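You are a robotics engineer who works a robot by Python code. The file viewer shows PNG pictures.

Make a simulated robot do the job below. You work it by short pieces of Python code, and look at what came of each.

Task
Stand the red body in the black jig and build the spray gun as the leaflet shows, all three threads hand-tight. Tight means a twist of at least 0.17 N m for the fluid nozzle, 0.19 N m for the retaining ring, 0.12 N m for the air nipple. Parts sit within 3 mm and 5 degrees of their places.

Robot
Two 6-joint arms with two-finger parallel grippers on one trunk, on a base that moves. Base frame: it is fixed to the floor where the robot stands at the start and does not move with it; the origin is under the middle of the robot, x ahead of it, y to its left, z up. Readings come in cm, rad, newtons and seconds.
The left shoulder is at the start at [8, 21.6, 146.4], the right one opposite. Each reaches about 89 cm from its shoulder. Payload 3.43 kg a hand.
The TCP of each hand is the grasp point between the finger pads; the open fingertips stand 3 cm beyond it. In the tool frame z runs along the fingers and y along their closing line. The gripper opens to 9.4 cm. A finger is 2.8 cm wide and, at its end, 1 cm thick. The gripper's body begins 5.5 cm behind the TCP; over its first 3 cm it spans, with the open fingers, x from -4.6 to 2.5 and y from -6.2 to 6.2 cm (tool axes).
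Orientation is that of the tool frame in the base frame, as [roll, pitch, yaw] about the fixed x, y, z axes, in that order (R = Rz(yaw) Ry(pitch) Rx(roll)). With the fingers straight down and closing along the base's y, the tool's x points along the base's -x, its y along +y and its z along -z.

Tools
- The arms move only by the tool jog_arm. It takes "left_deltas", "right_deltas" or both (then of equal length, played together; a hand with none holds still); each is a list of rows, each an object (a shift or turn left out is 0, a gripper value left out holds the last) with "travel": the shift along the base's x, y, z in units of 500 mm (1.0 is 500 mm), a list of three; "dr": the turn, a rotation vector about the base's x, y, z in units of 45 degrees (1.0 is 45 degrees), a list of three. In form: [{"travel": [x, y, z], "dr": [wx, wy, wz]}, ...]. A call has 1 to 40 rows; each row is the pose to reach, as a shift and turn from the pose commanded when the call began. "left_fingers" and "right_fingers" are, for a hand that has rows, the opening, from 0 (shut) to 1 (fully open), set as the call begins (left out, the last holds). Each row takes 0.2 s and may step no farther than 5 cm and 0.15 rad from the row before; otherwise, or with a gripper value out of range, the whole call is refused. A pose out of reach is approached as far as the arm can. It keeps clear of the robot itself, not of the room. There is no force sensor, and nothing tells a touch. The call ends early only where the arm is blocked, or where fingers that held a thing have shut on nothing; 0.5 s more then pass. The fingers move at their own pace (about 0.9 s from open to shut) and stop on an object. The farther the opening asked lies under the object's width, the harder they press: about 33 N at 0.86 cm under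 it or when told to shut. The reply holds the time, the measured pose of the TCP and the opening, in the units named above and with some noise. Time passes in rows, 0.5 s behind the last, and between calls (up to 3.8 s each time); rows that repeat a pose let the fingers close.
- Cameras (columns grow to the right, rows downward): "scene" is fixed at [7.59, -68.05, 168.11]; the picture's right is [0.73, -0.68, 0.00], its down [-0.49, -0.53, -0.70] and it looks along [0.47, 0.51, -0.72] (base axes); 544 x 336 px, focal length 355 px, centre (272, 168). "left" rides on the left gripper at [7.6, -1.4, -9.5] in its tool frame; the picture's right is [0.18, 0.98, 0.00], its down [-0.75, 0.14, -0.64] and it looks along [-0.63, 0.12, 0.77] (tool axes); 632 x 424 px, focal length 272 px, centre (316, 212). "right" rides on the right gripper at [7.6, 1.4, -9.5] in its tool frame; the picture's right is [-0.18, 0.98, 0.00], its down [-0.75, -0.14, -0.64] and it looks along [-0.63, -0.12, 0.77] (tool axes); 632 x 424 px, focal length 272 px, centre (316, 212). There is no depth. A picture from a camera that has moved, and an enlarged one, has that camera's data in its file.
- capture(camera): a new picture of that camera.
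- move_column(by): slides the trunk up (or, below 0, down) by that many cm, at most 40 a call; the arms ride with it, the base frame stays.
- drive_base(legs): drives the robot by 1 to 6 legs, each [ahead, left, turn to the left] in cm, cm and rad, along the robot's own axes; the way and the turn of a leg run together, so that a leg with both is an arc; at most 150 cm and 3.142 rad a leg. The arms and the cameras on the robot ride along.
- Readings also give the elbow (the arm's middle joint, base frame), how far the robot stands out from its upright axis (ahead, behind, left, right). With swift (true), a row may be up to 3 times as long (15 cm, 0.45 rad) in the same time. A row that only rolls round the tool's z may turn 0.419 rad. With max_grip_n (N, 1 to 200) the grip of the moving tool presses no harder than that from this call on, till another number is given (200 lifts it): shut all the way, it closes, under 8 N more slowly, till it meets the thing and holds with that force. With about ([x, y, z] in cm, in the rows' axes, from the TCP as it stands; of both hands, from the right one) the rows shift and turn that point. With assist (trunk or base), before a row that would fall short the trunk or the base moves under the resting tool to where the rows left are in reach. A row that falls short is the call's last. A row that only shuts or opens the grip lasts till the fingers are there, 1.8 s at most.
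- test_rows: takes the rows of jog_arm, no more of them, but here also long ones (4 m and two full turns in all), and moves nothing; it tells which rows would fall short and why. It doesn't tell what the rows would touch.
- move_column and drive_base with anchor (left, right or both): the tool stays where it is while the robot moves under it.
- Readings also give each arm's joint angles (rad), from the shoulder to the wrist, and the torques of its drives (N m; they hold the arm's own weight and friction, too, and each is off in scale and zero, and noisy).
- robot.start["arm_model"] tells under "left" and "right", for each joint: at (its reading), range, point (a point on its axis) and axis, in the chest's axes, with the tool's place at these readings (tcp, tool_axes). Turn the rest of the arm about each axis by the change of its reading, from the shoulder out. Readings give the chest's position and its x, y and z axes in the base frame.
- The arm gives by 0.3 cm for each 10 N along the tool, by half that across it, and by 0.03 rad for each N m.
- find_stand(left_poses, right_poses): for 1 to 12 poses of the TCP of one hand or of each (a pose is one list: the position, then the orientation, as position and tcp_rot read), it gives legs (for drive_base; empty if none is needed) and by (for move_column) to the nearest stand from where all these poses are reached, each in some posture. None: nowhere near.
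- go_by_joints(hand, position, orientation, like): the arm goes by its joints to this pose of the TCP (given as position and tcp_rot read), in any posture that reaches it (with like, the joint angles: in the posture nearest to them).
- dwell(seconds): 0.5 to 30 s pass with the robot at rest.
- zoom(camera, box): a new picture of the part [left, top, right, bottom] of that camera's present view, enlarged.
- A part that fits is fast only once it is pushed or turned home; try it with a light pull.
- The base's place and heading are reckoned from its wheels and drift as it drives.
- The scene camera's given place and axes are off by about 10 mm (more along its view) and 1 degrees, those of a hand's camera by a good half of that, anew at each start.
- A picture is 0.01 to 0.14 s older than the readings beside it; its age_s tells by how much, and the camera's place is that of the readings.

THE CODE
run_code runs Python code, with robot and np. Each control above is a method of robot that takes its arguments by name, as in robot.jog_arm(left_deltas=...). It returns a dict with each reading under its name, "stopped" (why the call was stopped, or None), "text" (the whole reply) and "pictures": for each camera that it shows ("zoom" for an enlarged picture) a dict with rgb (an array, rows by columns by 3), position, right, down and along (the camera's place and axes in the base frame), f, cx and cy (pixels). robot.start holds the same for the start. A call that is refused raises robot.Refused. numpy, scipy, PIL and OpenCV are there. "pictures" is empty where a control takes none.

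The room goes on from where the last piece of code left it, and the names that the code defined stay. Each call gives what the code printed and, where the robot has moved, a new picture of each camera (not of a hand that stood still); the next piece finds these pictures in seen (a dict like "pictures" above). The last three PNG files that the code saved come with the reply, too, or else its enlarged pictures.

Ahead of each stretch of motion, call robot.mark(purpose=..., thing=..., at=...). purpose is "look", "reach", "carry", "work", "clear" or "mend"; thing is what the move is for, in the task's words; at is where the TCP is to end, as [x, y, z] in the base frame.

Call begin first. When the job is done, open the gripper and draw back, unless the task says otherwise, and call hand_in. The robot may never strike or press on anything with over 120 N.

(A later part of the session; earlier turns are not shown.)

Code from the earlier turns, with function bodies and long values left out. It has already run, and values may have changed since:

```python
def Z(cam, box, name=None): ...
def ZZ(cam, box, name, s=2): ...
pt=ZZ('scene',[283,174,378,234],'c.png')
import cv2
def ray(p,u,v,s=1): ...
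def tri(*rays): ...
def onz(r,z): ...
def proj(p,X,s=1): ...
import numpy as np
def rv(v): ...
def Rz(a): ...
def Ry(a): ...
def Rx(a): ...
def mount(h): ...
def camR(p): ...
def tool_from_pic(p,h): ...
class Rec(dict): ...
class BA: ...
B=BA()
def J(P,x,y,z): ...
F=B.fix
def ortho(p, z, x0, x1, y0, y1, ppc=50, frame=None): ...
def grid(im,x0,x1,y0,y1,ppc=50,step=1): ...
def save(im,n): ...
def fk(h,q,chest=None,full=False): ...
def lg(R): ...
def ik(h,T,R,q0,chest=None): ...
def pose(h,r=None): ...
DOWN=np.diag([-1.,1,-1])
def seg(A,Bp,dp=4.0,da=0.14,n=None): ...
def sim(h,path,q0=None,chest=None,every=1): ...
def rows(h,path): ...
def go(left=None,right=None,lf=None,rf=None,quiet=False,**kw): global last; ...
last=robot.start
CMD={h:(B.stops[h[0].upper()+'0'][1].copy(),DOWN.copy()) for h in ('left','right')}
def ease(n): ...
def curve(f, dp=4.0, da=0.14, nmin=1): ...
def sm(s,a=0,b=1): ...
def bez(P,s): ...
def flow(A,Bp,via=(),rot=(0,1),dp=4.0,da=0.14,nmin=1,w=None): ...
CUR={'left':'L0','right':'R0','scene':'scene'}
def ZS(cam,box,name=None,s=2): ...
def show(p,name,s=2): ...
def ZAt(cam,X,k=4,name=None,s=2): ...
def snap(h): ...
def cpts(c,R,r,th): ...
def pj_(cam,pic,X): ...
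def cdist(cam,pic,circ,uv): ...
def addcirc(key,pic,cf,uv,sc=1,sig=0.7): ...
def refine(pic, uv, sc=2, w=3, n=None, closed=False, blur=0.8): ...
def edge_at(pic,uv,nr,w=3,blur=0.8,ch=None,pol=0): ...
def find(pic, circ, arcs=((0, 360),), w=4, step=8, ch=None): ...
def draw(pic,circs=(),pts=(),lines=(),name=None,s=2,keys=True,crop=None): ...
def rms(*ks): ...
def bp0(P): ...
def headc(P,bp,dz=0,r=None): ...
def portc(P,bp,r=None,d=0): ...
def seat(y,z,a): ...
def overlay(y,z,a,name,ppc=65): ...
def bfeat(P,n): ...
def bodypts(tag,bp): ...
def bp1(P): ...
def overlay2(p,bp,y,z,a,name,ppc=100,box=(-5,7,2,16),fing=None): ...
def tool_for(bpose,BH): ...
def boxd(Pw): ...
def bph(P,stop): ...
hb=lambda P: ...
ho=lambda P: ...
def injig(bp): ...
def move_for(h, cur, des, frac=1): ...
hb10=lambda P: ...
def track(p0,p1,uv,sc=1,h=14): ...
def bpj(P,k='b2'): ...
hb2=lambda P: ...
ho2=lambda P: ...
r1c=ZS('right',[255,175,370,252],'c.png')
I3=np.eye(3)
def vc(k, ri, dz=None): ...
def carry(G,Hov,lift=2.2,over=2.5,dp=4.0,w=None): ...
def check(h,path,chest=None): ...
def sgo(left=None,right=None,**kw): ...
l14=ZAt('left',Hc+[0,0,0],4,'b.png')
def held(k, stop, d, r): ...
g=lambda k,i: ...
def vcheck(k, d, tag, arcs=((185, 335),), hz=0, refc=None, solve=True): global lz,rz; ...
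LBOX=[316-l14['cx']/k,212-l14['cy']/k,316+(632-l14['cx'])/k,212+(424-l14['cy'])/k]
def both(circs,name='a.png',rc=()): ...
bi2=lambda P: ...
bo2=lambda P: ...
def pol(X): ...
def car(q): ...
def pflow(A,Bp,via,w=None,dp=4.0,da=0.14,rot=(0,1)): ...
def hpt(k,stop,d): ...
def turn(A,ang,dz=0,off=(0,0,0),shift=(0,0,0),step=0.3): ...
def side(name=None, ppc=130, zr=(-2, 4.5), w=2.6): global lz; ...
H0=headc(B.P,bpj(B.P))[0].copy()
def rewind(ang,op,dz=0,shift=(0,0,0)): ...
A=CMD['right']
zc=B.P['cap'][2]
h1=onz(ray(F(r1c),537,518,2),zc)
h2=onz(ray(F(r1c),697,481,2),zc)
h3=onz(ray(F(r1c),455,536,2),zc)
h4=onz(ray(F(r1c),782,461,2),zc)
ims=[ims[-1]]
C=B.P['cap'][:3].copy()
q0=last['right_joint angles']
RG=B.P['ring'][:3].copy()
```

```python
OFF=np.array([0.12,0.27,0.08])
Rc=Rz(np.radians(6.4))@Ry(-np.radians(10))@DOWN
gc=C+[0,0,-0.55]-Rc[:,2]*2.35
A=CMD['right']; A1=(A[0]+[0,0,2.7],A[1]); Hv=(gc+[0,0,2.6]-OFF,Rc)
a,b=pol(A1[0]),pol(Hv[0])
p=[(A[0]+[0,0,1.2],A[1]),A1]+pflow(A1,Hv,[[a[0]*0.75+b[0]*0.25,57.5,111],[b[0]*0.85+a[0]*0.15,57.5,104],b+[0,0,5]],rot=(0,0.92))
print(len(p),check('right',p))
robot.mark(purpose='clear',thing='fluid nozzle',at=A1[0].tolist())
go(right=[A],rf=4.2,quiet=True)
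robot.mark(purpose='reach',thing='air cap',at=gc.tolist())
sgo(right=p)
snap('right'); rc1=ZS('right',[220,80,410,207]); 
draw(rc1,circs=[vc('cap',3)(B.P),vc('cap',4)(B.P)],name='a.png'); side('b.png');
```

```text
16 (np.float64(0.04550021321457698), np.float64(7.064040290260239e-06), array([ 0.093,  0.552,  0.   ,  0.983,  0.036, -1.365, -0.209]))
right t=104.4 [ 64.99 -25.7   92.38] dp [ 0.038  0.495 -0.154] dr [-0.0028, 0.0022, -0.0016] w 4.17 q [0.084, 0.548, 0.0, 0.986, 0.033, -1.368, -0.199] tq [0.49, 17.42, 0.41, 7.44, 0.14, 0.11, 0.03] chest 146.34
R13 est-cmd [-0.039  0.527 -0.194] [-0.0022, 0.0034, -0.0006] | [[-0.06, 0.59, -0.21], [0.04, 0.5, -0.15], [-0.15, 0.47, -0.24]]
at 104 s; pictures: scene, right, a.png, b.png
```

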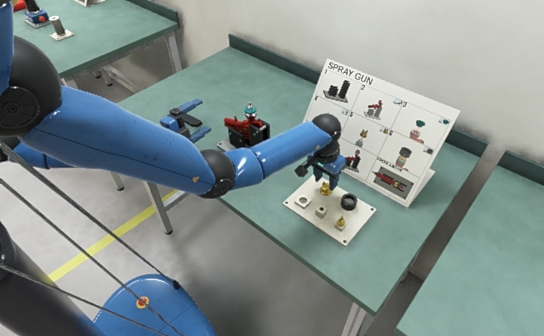

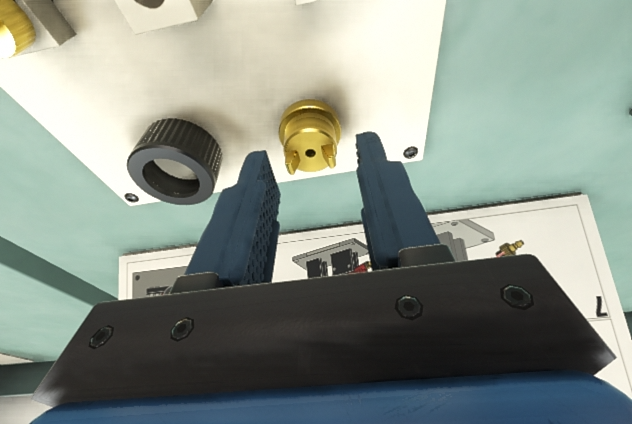

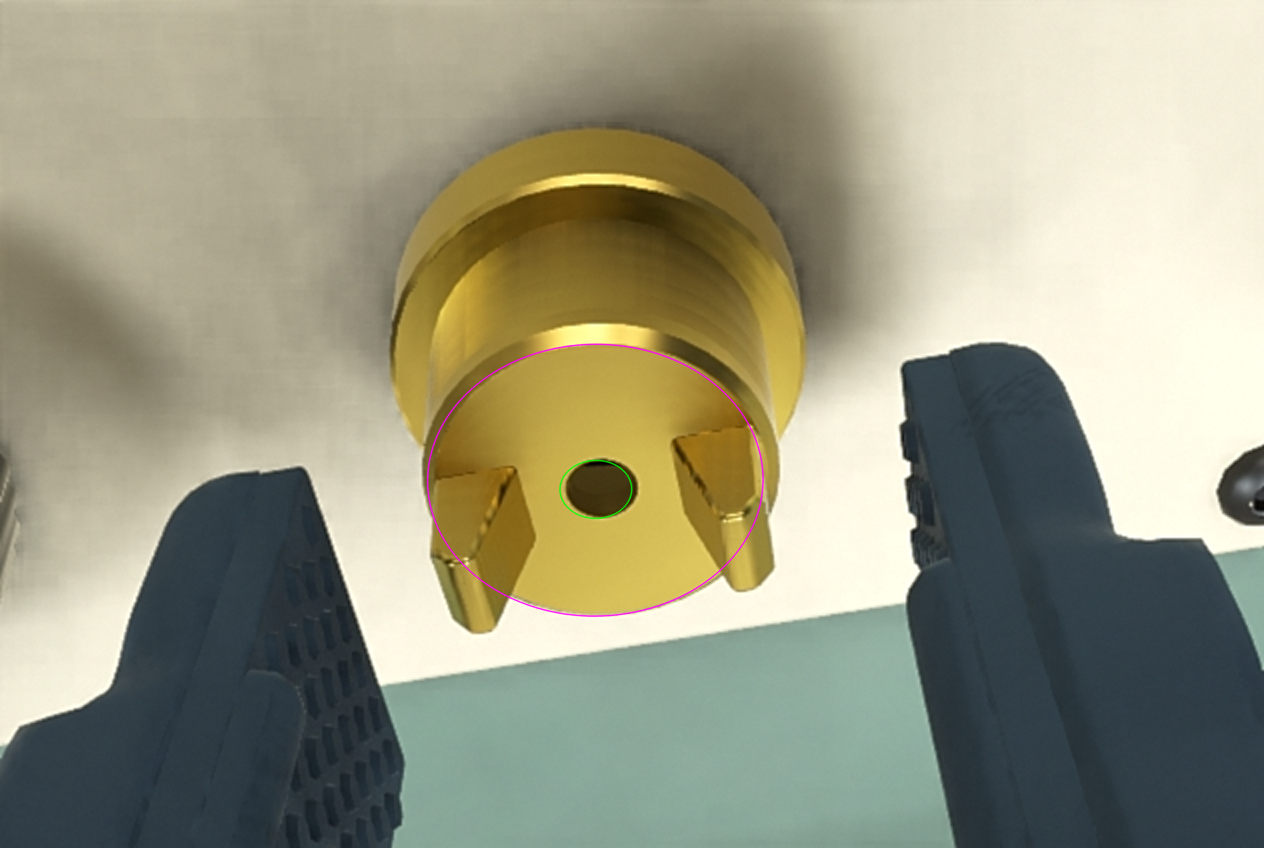

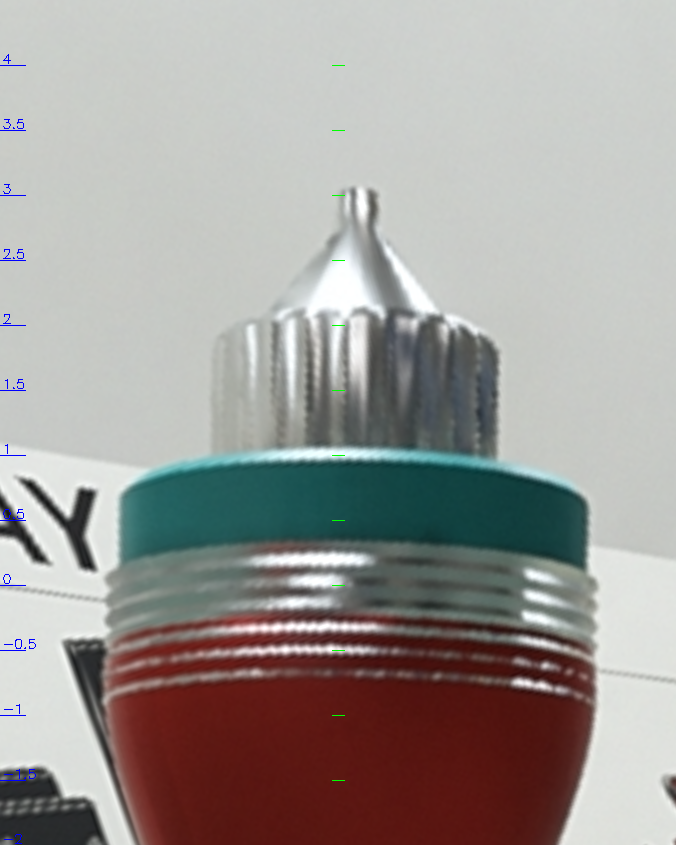

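```python
addcirc('cap_h13',rc1,vc('cap',3),find(rc1,vc('cap',3)(B.P),w=5,step=30))
rr13=ZS('right',[100,105,260,212]); addcirc('ring_13',rr13,vc('ring',3),find(rr13,vc('ring',3)(B.P),w=4,step=20))
B.solve(iters=5); rms('cap_h13','ring_13'); C=B.P['cap'][:3].copy(); gc=C+[0,0,-0.55]-Rc[:,2]*2.35
t,R=B.tool(B.P,'R13'); print(gc-t)
A=CMD['right']; G=(A[0]+(gc-t)*[0.6,0.7,1.0],Rc)
sgo(right=flow(A,G,via=[G[0]+[0,0,1.2]],dp=0.9))
snap('right'); snap('left'); rs=CUR['right']; rc2=ZS('right',[220,90,410,217])
addcirc('cap_h'+rs,rc2,vc('cap',3),find(rc2,vc('cap',3)(B.P),w=6,step=30)); B.solve(iters=5); rms('cap_h'+rs)
t,R=B.tool(B.P,rs); print(gc-t)
draw(rc2,name='a.png',s=1); l20=ZS('left',LBOX,'b.png'); s20=ZAt('scene',H0,6,'c.png')
```

```text
cost 357.8 nobs 466 it 4
cap_h13 12 rms px 0.12 | ring_13 18 rms px 0.15 | 
[ 0.153 -0.211 -2.325]
right t=105.4 [ 65.15 -26.17  90.08] dp [ 0.105  0.173 -0.129] dr [-0.0019, 0.0033, -0.0024] w 4.17 q [0.091, 0.578, 0.0, 0.869, 0.035, -1.278, -0.208] tq [0.03, 17.82, 0.11, 7.03, 0.16, 0.35, 0.07] chest 146.34
R14 est-cmd [ 0.065  0.212 -0.101] [-0.0017, 0.0022, -0.0023] | [[0.01, 0.26, -0.15], [0.11, 0.17, -0.13], [0.09, 0.19, 0.05]]
L20 est-cmd [-0.069  0.09   0.022] [0.0009, 0.0031, -0.0031] | [[-0.06, 0.17, 0.06], [-0.01, 0.03, 0.03], [-0.2, 0.05, -0.06]]
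cost 357.4 nobs 466 it 4
cap_hR14 12 rms px 0.07 | 
[-0.067  0.195 -0.125]
at 105 s; pictures: scene, right, a.png, b.png, c.png
```

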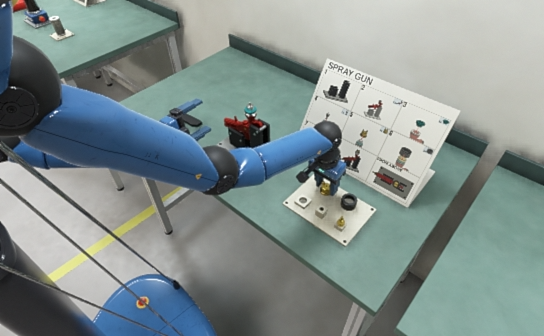

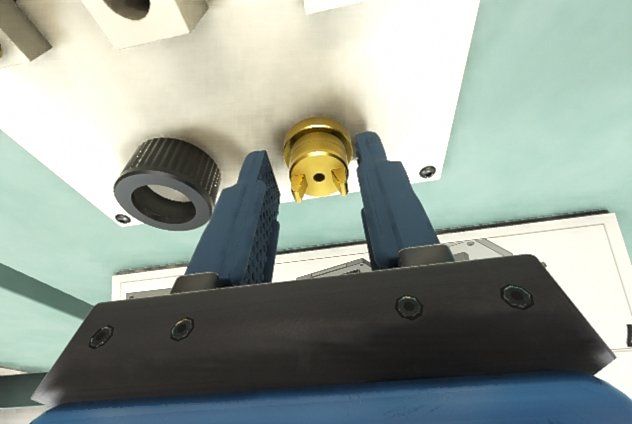

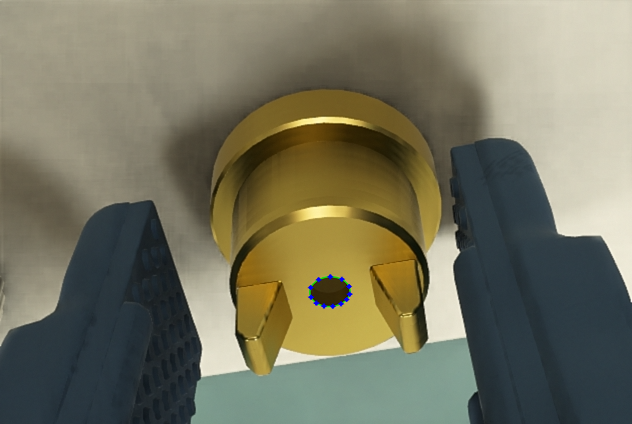

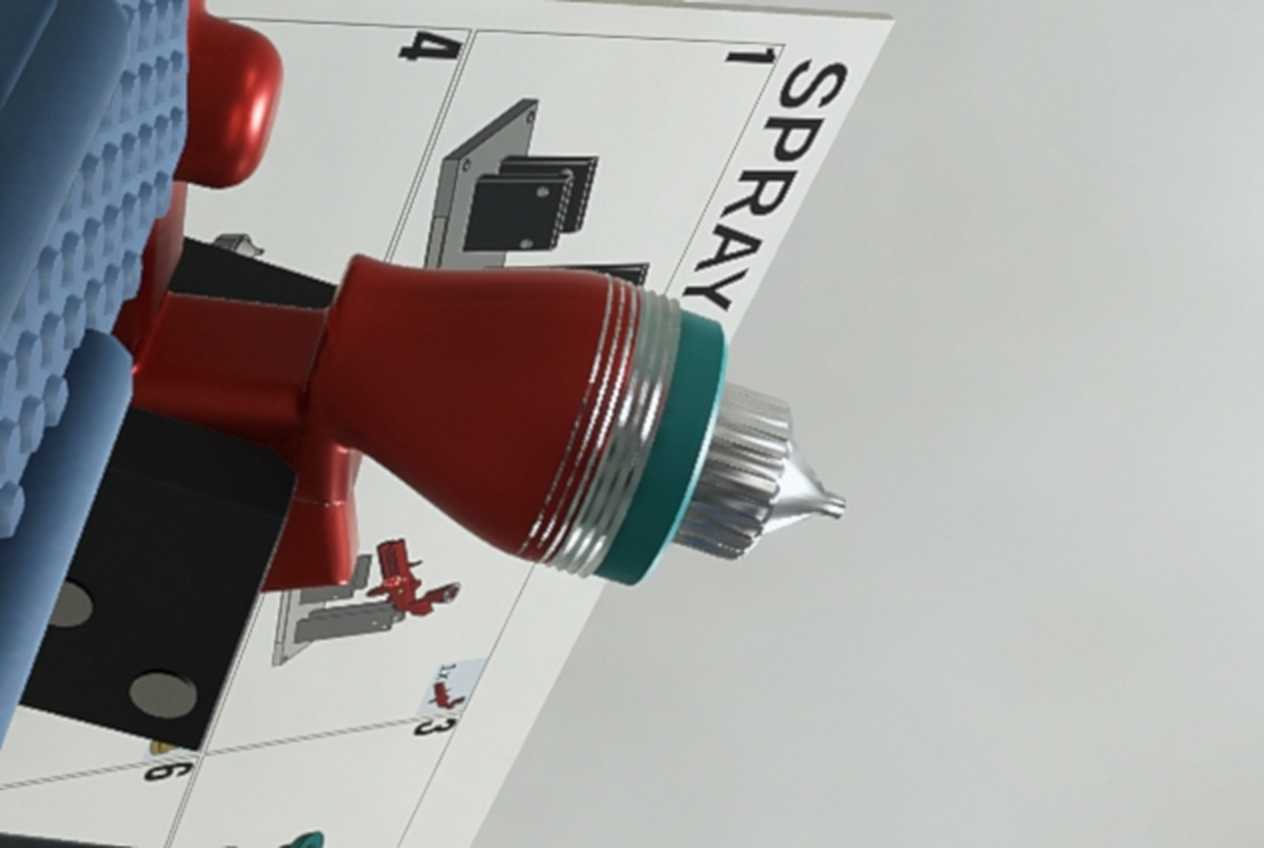

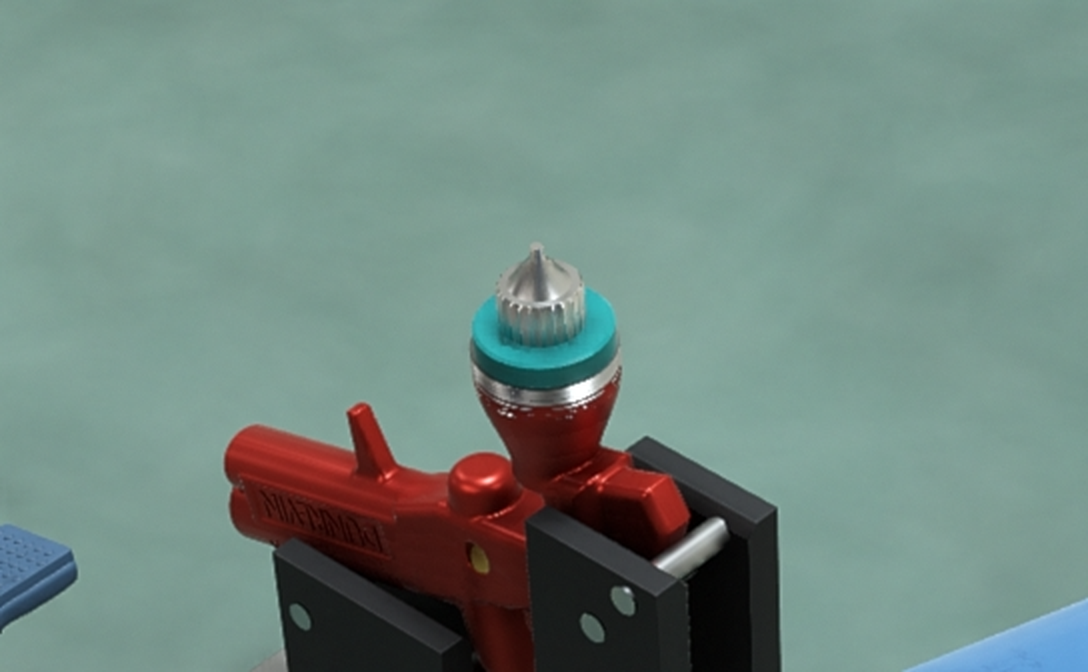

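```python
B.add(l20,2,'pin3N',*track(l14,l20,(160,696),2,20))
B.free('tip3',H0+[0,0,3]); B.add(l20,2,'tip3',842,505,sig=2); B.add(s20,2,'tip3',537,246,sig=1.2)
B.par('baf3',B.P['baf2'].copy()); bo3=lambda P:(P['baf3']+[0,0,-0.06],I3,P['baf'][4])
addcirc('baf3_s',s20,bo3,refine(s20,[(472,330),(477,310),(490,297),(595,293),(608,304),(616,322)],w=2))
addcirc('baf3_l',l20,bo3,[(721,324),(726,345),(721,380),(708,428),(690,483),(668,532),(648,568),(632,584)],2,1)
B.solve(iters=6); B.show('p_tip3','baf3')
G=(G[0]+[-0.02,0.09,-0.08],Rc); go(right=[G],rf=0,max_grip_n=20)
assert 2.6<last['right_grip_width']<3.1
Ct=np.r_[(B.P['p_tip3'][:2]+B.P['baf3'][:2])/2,B.P['baf3'][2]+2.37]
Hov=(gc-C+Ct+[0,0,2.85]-OFF-[0,0.08,0],Rc)
A1=(G[0]+[0,0,1.2],Rc); a,b=pol(A1[0]),pol(Hov[0])
p=[(G[0]+[0,0,0.4],Rc),A1]+pflow(A1,Hov,[a+[0,0,9],[a[0]*0.7+b[0]*0.3,57.3,110.5],[a[0]*0.3+b[0]*0.7,57.5,111.8]])
robot.mark(purpose='carry',thing='air cap',at=(gc-C+Ct).tolist())
sgo(right=p)
snap('right'); snap('left'); rz=ZS('right',[220,70,410,197],'a.png'); lz=ZS('left',LBOX,'b.png'); sz=ZAt('scene',H0+[0,0,3],6,'c.png')
```

```text
cost 365.4 nobs 472 it 5
p_tip3 [60.2749, 1.7235, 106.4546] +- [0.0314, 0.0319, 0.0303]
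baf3 [60.3182, 1.7395, 104.1363] +- [0.0232, 0.0251, 0.0229]
right t=106.5 [ 65.07 -26.02  90.18] dp [0.045 0.233 0.051] dr [-0.0037, 0.0011, 0.0003] w 2.86 q [0.087, 0.572, 0.0, 0.876, 0.031, -1.281, -0.204] tq [0.11, 17.74, 0.37, 6.54, 0.32, -0.03, 0.12] chest 146.34
right t=109.7 [ 59.57   1.57 111.02] dp [-0.201  0.234 -0.021] dr [-0.0009, 0.0025, -0.0022] w 2.86 q [-0.442, 0.609, 0.0, 1.478, -0.061, -1.925, 0.305] tq [0.81, 18.56, 0.42, 7.37, 0.24, 0.26, -0.05] chest 146.34
R15 est-cmd [-0.22   0.226 -0.045] [-0.0017, 0.003, -0.0011] | [[-0.2, 0.24, -0.08], [-0.2, 0.23, -0.02], [-0.31, 0.19, -0.02]]
L21 est-cmd [-0.071  0.109  0.023] [0.0008, 0.003, -0.0031] | [[-0.06, 0.18, 0.06], [-0.01, 0.05, 0.03], [-0.21, 0.08, -0.06]]
at 110 s; pictures: scene, right, a.png, b.png, c.png
```

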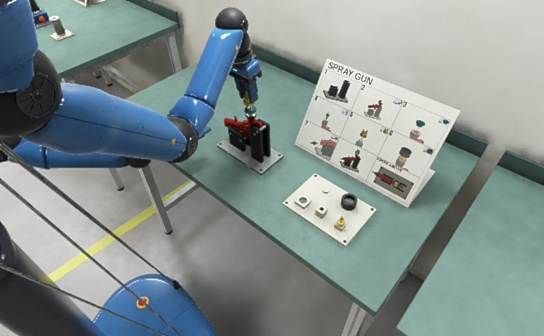

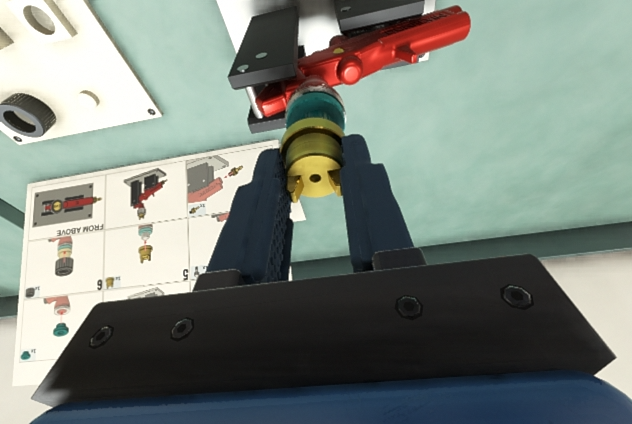

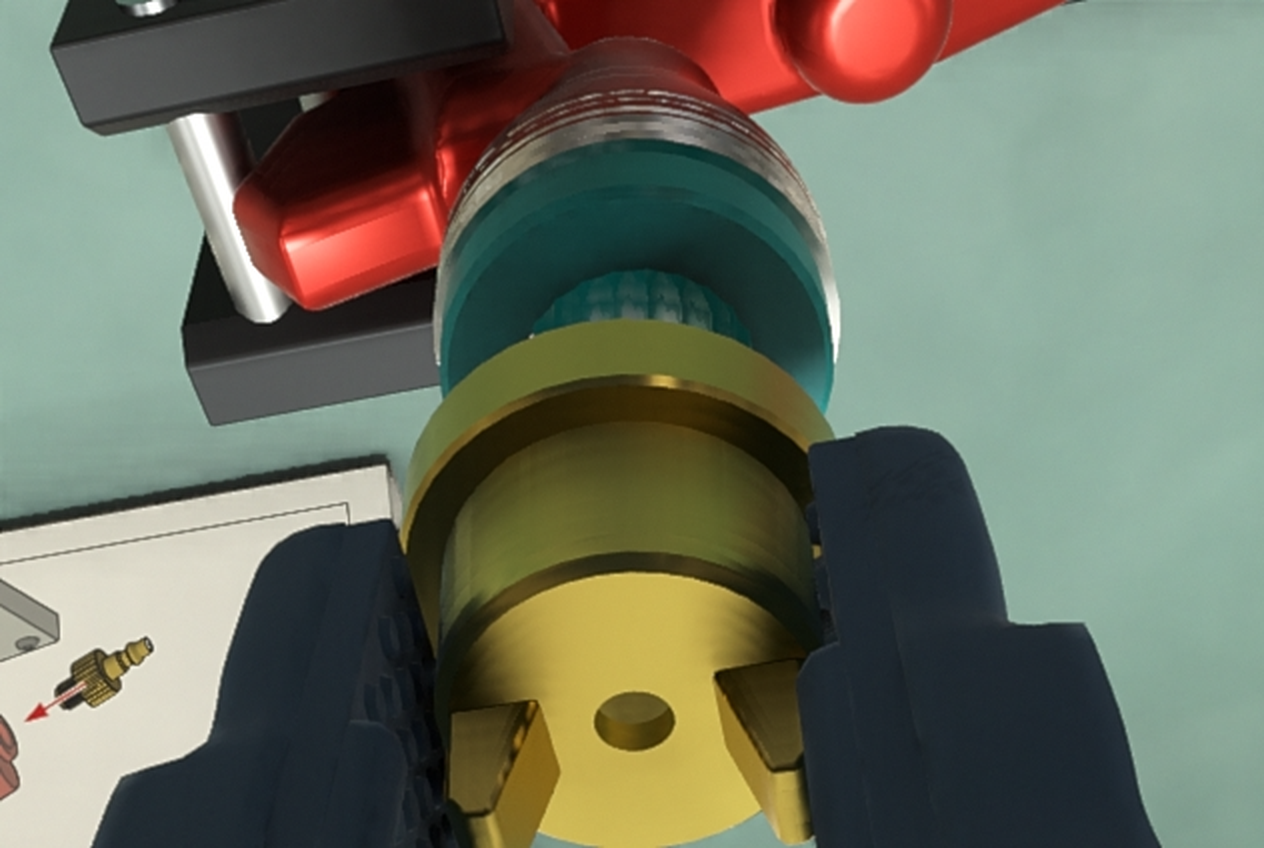

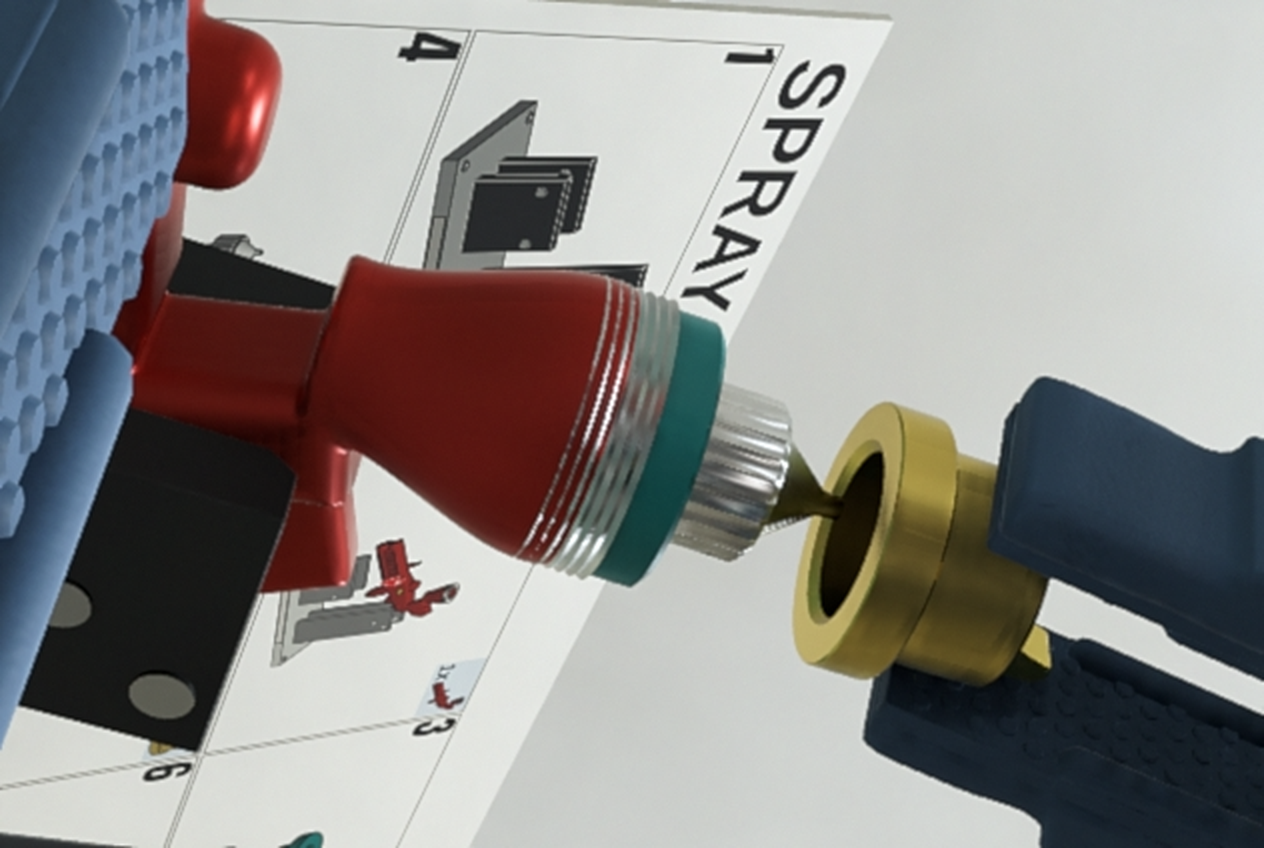

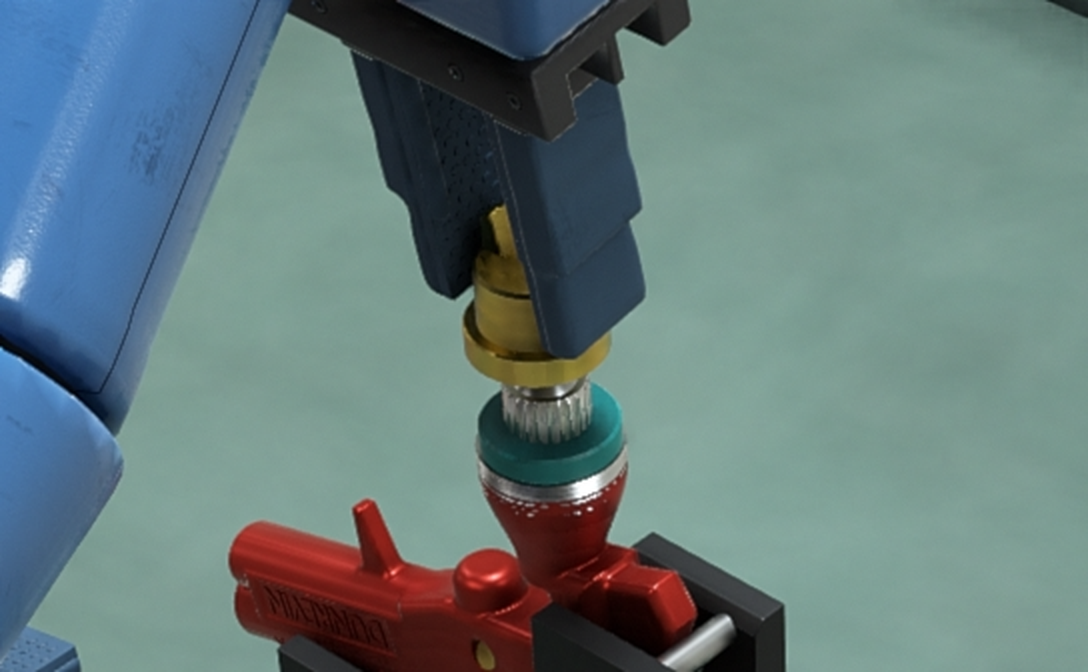

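```python
r15,l21,s15=rz,lz,sz
ax=Rc.T@[0,0,-1]; c0=Rc.T@(C-gc)
B.par('hcap',[*c0,0,np.arctan2(ax[0],ax[2])],[0.2,0.03,0.15,0.005,0.02]); B.par('gcap',[1.3])
cb=lambda P:-P['cap'][6]
addcirc('hc_h',r15,held('hcap','R15',0,g('cap',3)),refine(r15,[(594,720),(606,699),(635,691),(664,699),(676,720),(664,742),(635,751),(606,742)],w=2))
addcirc('hc_b',r15,held('hcap','R15',cb,g('cap',5)),refine(r15,[(440,405),(480,365),(530,338),(580,323),(640,319),(695,326),(750,346),(795,378),(822,410)],w=3))
addcirc('hc_l',l21,held('hcap','R15',cb,g('gcap',0)),[(878,438),(888,452),(887,490),(876,535),(858,580),(838,613),(820,626),(809,612),(809,575),(818,538),(840,478),(860,449)],2,1)
addcirc('hc_s',s15,held('hcap','R15',cb,g('cap',5)),refine(s15,[(468,352),(480,370),(500,382),(520,387),(545,388),(570,384),(592,373),(605,358)],w=2))
B.add(l21,2,'pin3N',*track(l14,l21,(160,696),2,20)); B.add(l21,2,'tip3',842,507,sig=2)
for n,uv in dict(tNoRT=(51,49),tFoRT=(211,425)).items(): B.add(r15,2,n,*uv,sig=2.5)
for n,uv in dict(s1=(514,101),s2=(455,72)).items(): B.add(s15,2,n,*uv,sig=1.5,on='R15')
B.solve(iters=7); B.show('hcap','gcap'); rms('hc_h','hc_b','hc_l','hc_s')
c,Rp,_=held('hcap','R15',cb,1)(B.P); NC=(B.P['p_tip3']+B.P['baf3'])/2; print('cap bottom - collar top',c-NC,Rp[:,2])
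```

```text
cost 392.3 nobs 484 it 6
hcap [-0.0914, 0.0005, 2.0166, -0.0028, 0.1674] +- [0.0208, 0.0077, 0.0307, 0.0034, 0.0077]
gcap [1.2833] +- [0.018]
hc_h 8 rms px 0.13 | hc_b 9 rms px 0.39 | hc_l 12 rms px 0.51 | hc_s 8 rms px 0.97 | 
cap bottom - collar top [-0.309 -0.174  1.307] [ 0.004  0.001 -1.   ]
at 110 s; pictures: none, as the robot has not moved
```

```python
A=CMD['right']; T=(A[0]+[0.22,0.11,-1.1],A[1])
sgo(right=[(A[0]+[0.15,0.08,-0.3],A[1]),(A[0]+[0.22,0.11,-0.75],A[1]),T])
def capcheck():
    global rz,lz,sz
    snap('right'); snap('left'); rs=CUR['right']; rz=ZS('right',[220,70,410,197]); lz=ZS('left',LBOX); sz=ZAt('scene',H0+[0,0,3],6)
    B.add(lz,2,'pin3N',*track(l14,lz,(160,696),2,20))
    f=held('hcap',rs,cb,g('cap',5)); addcirc('hc_s'+rs,sz,f,find(sz,f(B.P),[(25,155)],w=3,step=12))
    for n,uv in dict(tNoRT=(51,49),tFoRT=(211,425)).items():
        q=proj(F(rz),B.X(n),2)[0]
        g0=cv2.cvtColor(r15['rgb'],cv2.COLOR_RGB2GRAY); g1=cv2.cvtColor(rz['rgb'],cv2.COLOR_RGB2GRAY)
        q1,s_,e=cv2.calcOpticalFlowPyrLK(g0,g1,np.float32([[(np.array(uv)+.5)/2-.5]]),np.float32([[(q+.5)/2-.5]]),winSize=(17,17),maxLevel=1,flags=cv2.OPTFLOW_USE_INITIAL_FLOW)
        q1=(q1[0,0]+.5)*2-.5; print(n,q,q1)
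        if q1.min()>16 and np.abs(q1-q).max()<15: B.add(rz,2,n,*q1,sig=2)
    B.solve(iters=5); c,Rp,_=f(B.P); print('cap bottom - collar top',c-NC,Rp[:,2]); rms('hc_s'+rs)
    save(np.hstack([draw(rz,crop=(350,100,950,800)),draw(lz,circs=[f(B.P)],crop=(500,100,1100,800)),np.pad(draw(sz,crop=(380,0,720,672)),((0,28),(0,0),(0,0)))]),'a.png')
capcheck()
```

```text
right t=110.6 [ 59.99   1.62 109.99] dp [-0.001  0.174  0.049] dr [-0.002, 0.0033, -0.0004] w 2.86 q [-0.44, 0.609, 0.0, 1.443, -0.059, -1.892, 0.307] tq [0.48, 18.62, 0.33, 7.29, 0.12, 0.38, 0.02] chest 146.34
R16 est-cmd [-0.058  0.138  0.044] [-0.0026, 0.004, -0.0011] | [[-0.08, 0.11, 0.04], [-0.0, 0.17, 0.05], [-0.13, 0.13, 0.03]]
L22 est-cmd [-0.058  0.094  0.022] [0.0009, 0.0031, -0.0031] | [[-0.05, 0.17, 0.06], [-0.0, 0.04, 0.03], [-0.19, 0.05, -0.06]]
tNoRT [ 9.236 53.168] [ 5.483 53.174]
tFoRT [183.963 446.625] [180.175 446.913]
cost 396.1 nobs 488 it 4
cap bottom - collar top [ 0.099 -0.074  0.327] [ 0.002  0.001 -1.   ]
hc_sR16 12 rms px 0.36 |
at 111 s; pictures: scene, right, a.png
```

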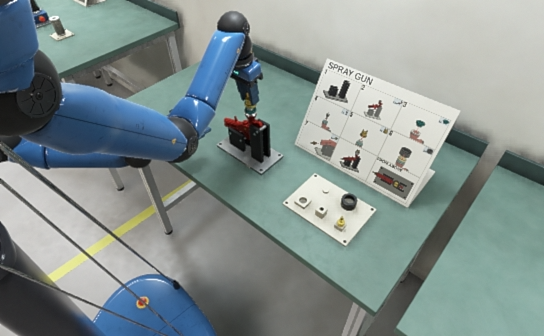

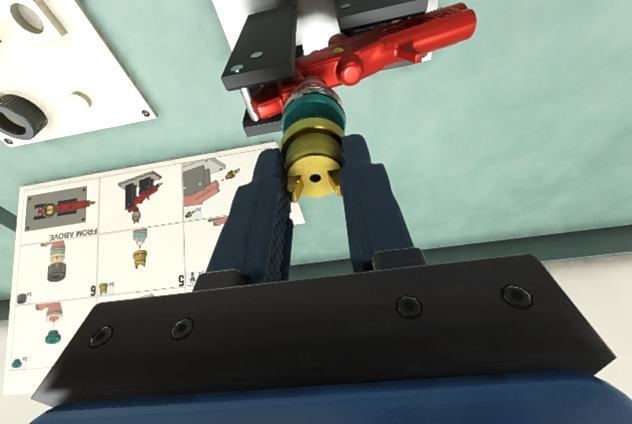

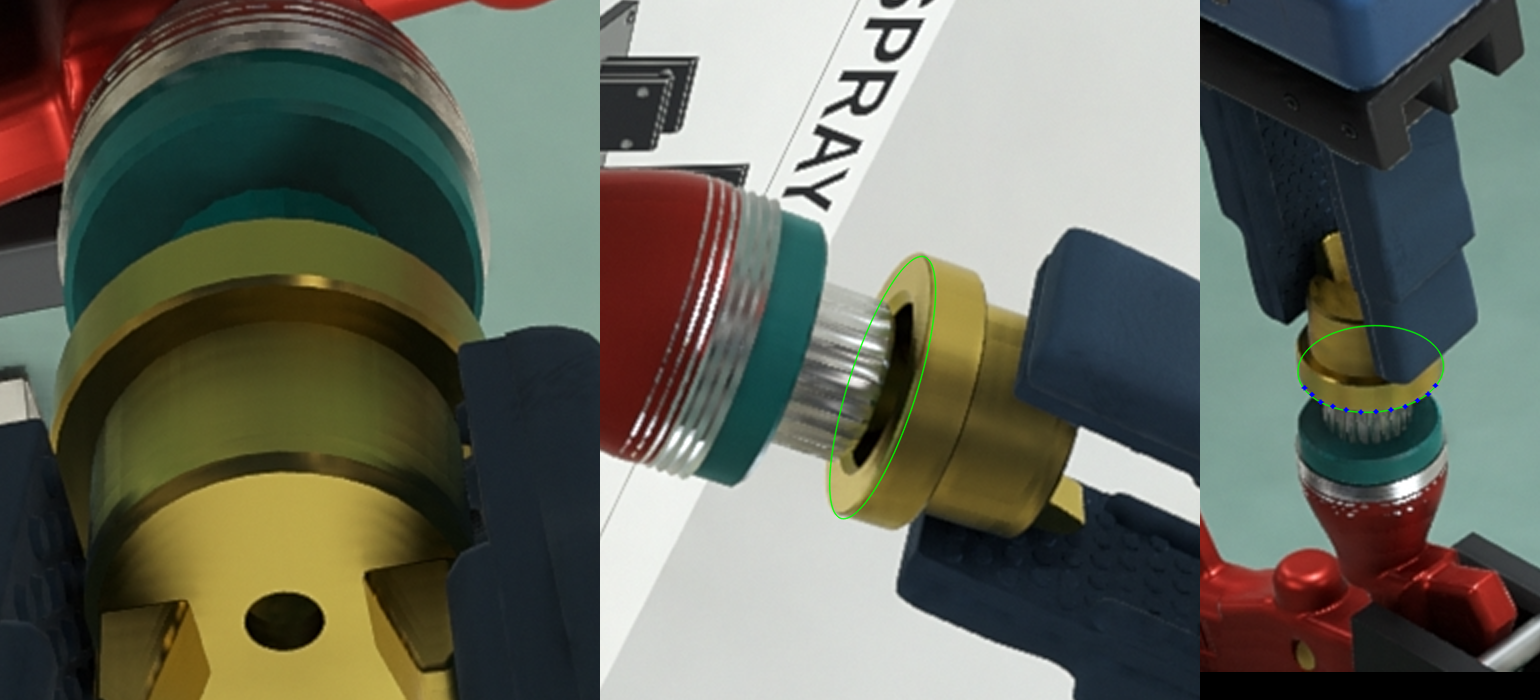

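```python
A=CMD['right']; T=(A[0]+[0.0,0.06,-1.68],A[1])
sgo(right=flow(A,T,via=[A[0]+[0,0.08,-0.2]],dp=0.35))
snap('right'); c,Rp,_=held('hcap',CUR['right'],cb,1)(B.P); print(c-B.P['baf3'])
rz=ZS('right',[220,90,410,217]); save(np.hstack([side(),cv2.resize(rz['rgb'],None,fx=2,fy=2)[:845,300:1000]]),'a.png')
```

```text
right t=112.2 [ 60.09   1.69 108.6 ] dp [0.099 0.184 0.339] dr [-0.0038, 0.0021, -0.0027] w 2.86 q [-0.443, 0.599, 0.0, 1.414, -0.061, -1.85, 0.312] tq [-1.25, 17.39, 0.63, 5.86, 0.54, 0.16, 0.1] chest 146.56
R17 est-cmd [0.054 0.209 0.369] [-0.0034, 0.001, -0.0024] | [[-0.04, 0.22, 0.32], [0.1, 0.18, 0.34], [0.14, 0.23, 0.54]]
[0.183 0.021 0.124]
at 112 s; pictures: scene, right, a.png
```

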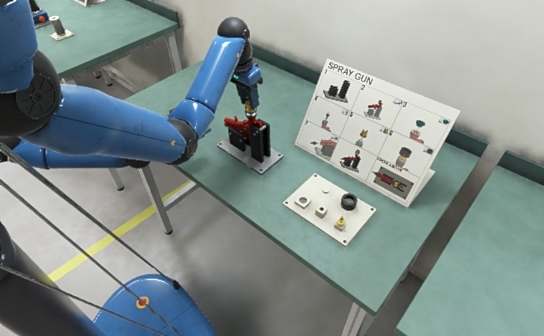

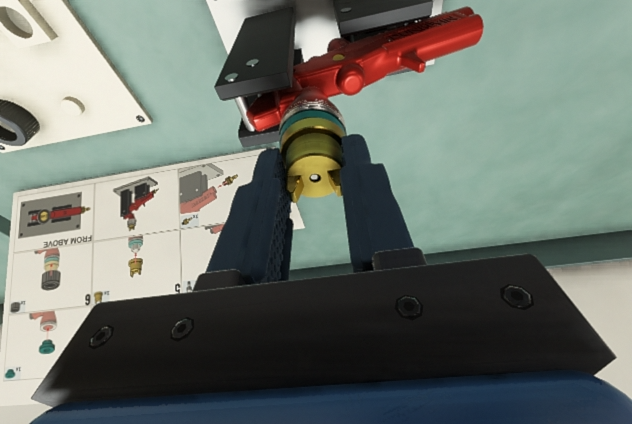

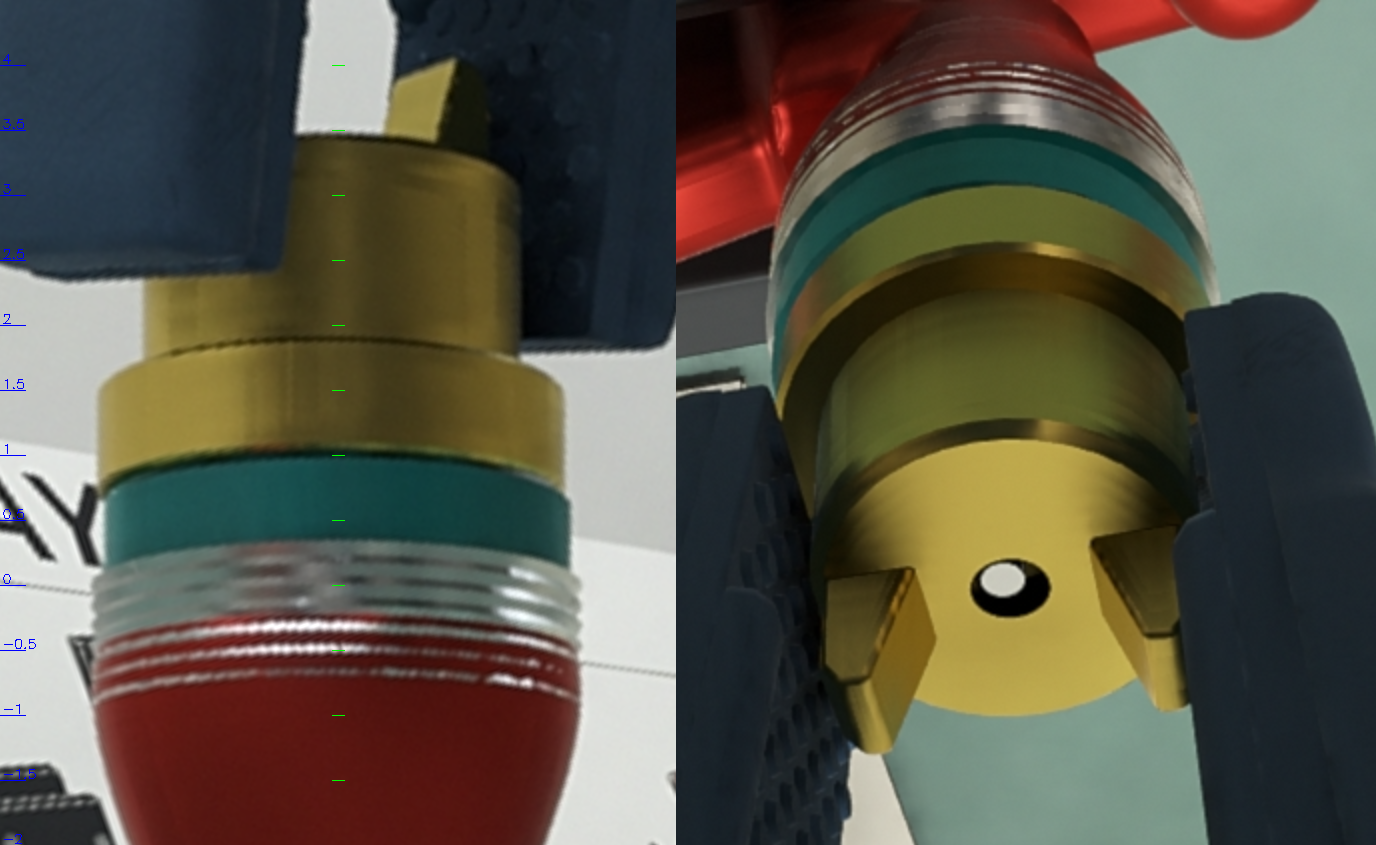

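```python
RG=B.P['ring'][:3].copy(); gr_=np.r_[RG[:2],89.9]
A=CMD['right']; A1=(A[0]+[0,0,2.9],A[1]); Hv=(gr_+[0,0,5.0]-[0.05,0.3,-0.05],DOWN.copy())
a,b=pol(A1[0]),pol(Hv[0])
p=[(A[0]+[0,0,1.3],A[1]),A1]+pflow(A1,Hv,[[a[0]*0.75+b[0]*0.25,58,112],[b[0]*0.85+a[0]*0.15,59,104],b+[0,0,4]])
print(len(p),check('right',p))
robot.mark(purpose='clear',thing='air cap',at=A1[0].tolist())
go(right=[A,(A[0]+[0,0,0.1],A[1])],rf=5.8,quiet=True)
robot.mark(purpose='reach',thing='retaining ring',at=gr_.tolist())
sgo(right=p)
snap('right'); snap('left'); rs=CUR['right']; rr=ZS('right',[220,70,410,197])
addcirc('ring_'+rs,rr,vc('ring',3),find(rr,vc('ring',3)(B.P),w=6,step=20)); B.solve(iters=5); rms('ring_'+rs)
t,R=B.tool(B.P,rs); print(B.P['ring'][:3]-t)
draw(rr,name='a.png',s=1); s23=ZAt('scene',H0+[0,0,1],6,'c.png'); l23=ZS('left',LBOX,'b.png')
```

```text
15 (np.float64(0.09309521650440988), np.float64(5.694083361976026e-06), array([ 0.211,  0.816,  0.   ,  0.586,  0.   , -1.401, -0.211]))
right t=116.6 [ 66.15 -34.05  94.95] dp [-0.182  0.059  0.   ] dr [0.0016, -0.003, 0.0026] w 5.78 q [0.209, 0.796, 0.0, 0.632, 0.0, -1.424, -0.213] tq [0.39, 20.98, 0.46, 7.32, 0.14, 0.08, -0.03] chest 146.37
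R18 est-cmd [-0.174  0.213 -0.05 ] [-0.0, -0.003, 0.003] | [[-0.21, 0.35, -0.16], [-0.18, 0.06, 0.0], [-0.09, 0.25, 0.07]]
L23 est-cmd [-0.019  0.177  0.005] [0.0009, 0.0023, -0.0039] | [[-0.02, 0.2, 0.02], [-0.0, 0.17, 0.01], [-0.05, 0.15, -0.03]]
cost 464.6 nobs 488 it 4
ring_R18 18 rms px 2.03 | 
[ 0.288  0.099 -6.409]
at 117 s; pictures: scene, right, a.png, c.png, b.png
```

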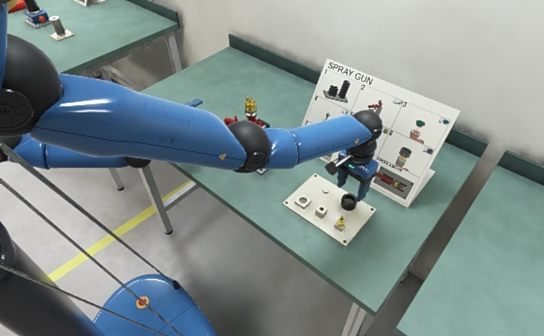

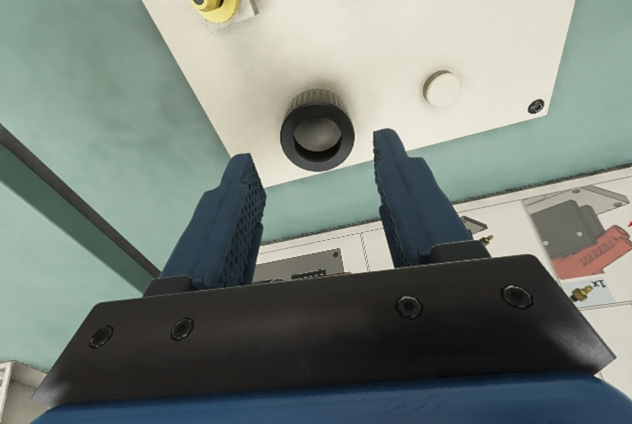

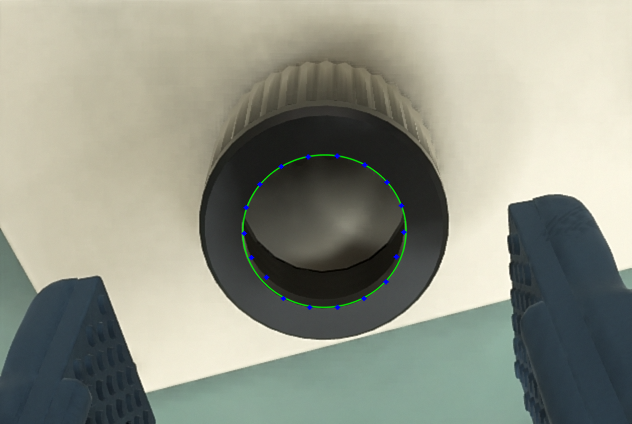

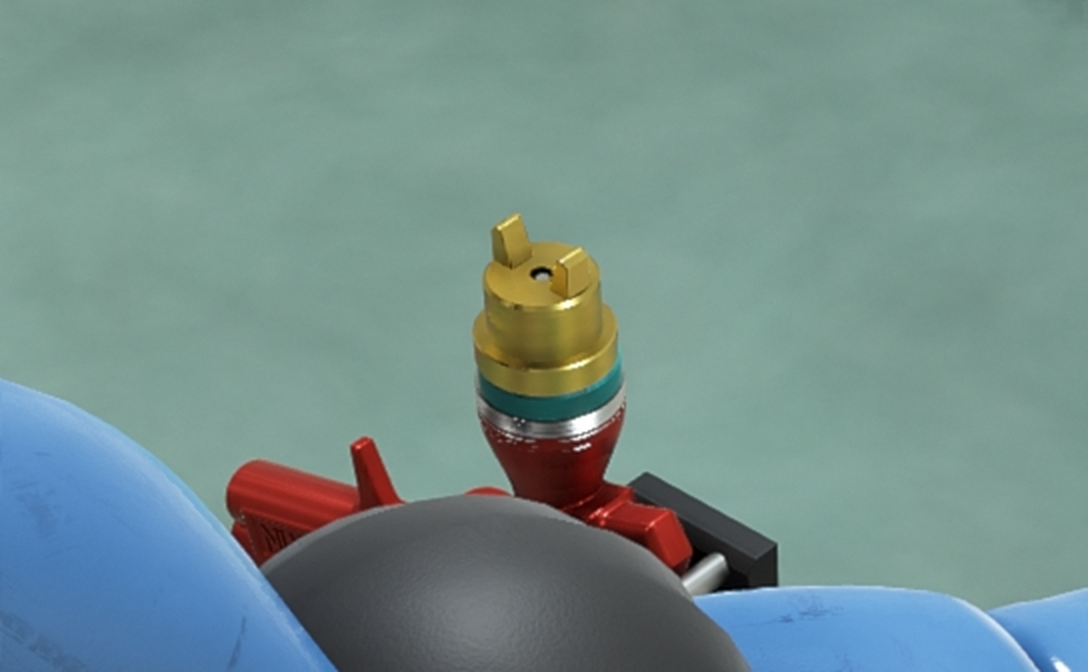

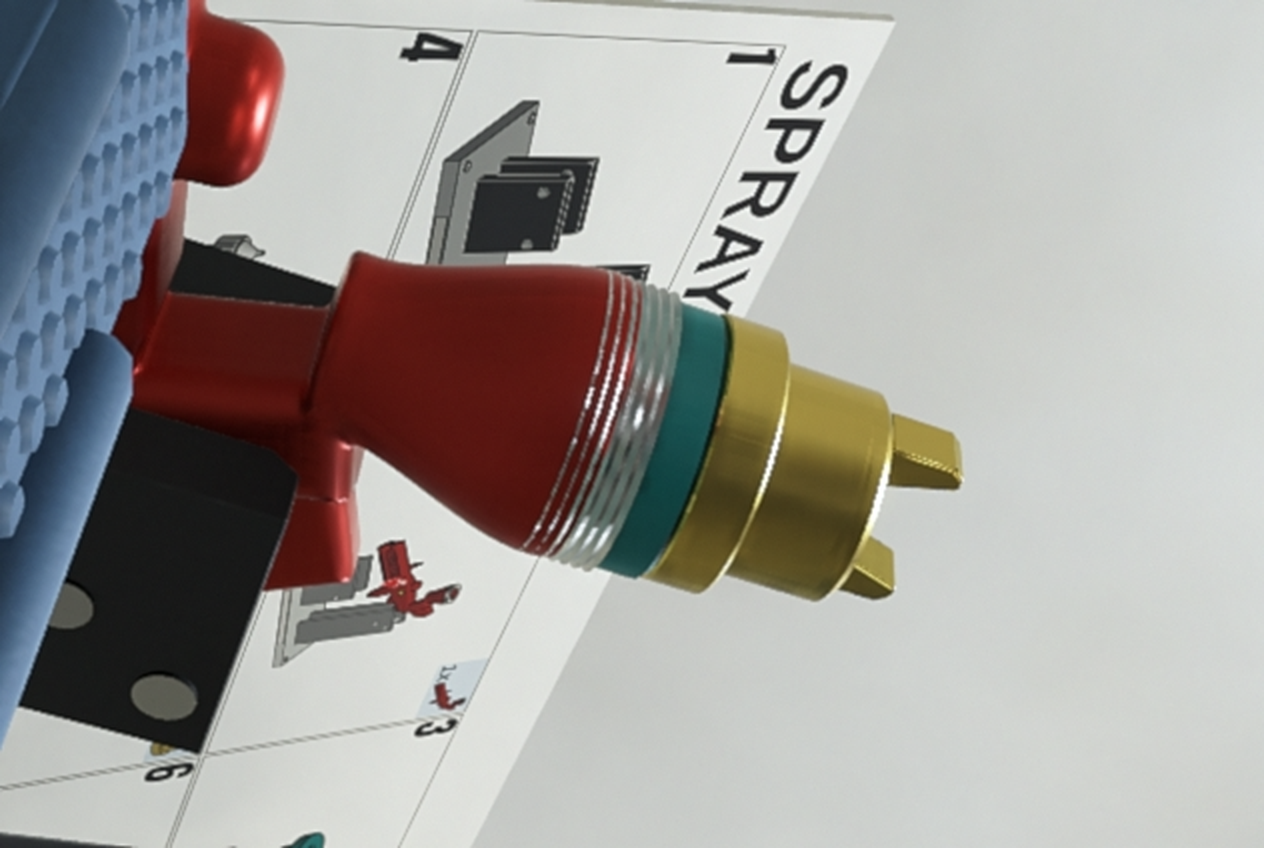

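```python
addcirc('ring_R18',rr,vc('ring',4,5),find(rr,vc('ring',4,5)(B.P),[(-10,190)],w=5,step=15))
def column(by):
    global last
    z0=last['chest position'][2]; r=robot.move_column(by=by); last=r
    for h in CMD: CMD[h]=(CMD[h][0]+[0,0,by],CMD[h][1]); print(h,np.array(r[h+'_position'])-CMD[h][0])
    print('chest',z0,r['chest position'],r['stopped'],r['clock'])
column(-5.0)
snap('right'); rs=CUR['right']; rr2=ZS('right',[210,90,420,231])
addcirc('ring_'+rs,rr2,vc('ring',4,5),find(rr2,vc('ring',4,5)(B.P),[(20,160)],w=7,step=12)); B.solve(iters=5); rms('ring_'+rs)
t,R=B.tool(B.P,rs); print(B.P['ring'][:3]-t)
draw(rr2,circs=[vc('ring',3)(B.P)],name='a.png');
```

```text
left [-0.044  0.11  -0.025]
right [-0.122  0.279  0.   ]
chest 146.37 [-0.04, 0.06, 141.48] None 117.8
R19 est-cmd [-0.161  0.254  0.061] [-0.0004, -0.0029, 0.0032] | [[-0.16, 0.18, 0.13], [-0.12, 0.28, 0.0], [-0.24, 0.35, 0.04]]
cost 397.2 nobs 488 it 4
ring_R19 13 rms px 0.12 | 
[ 0.238  0.075 -1.475]
at 118 s; pictures: scene, right, left, a.png
```

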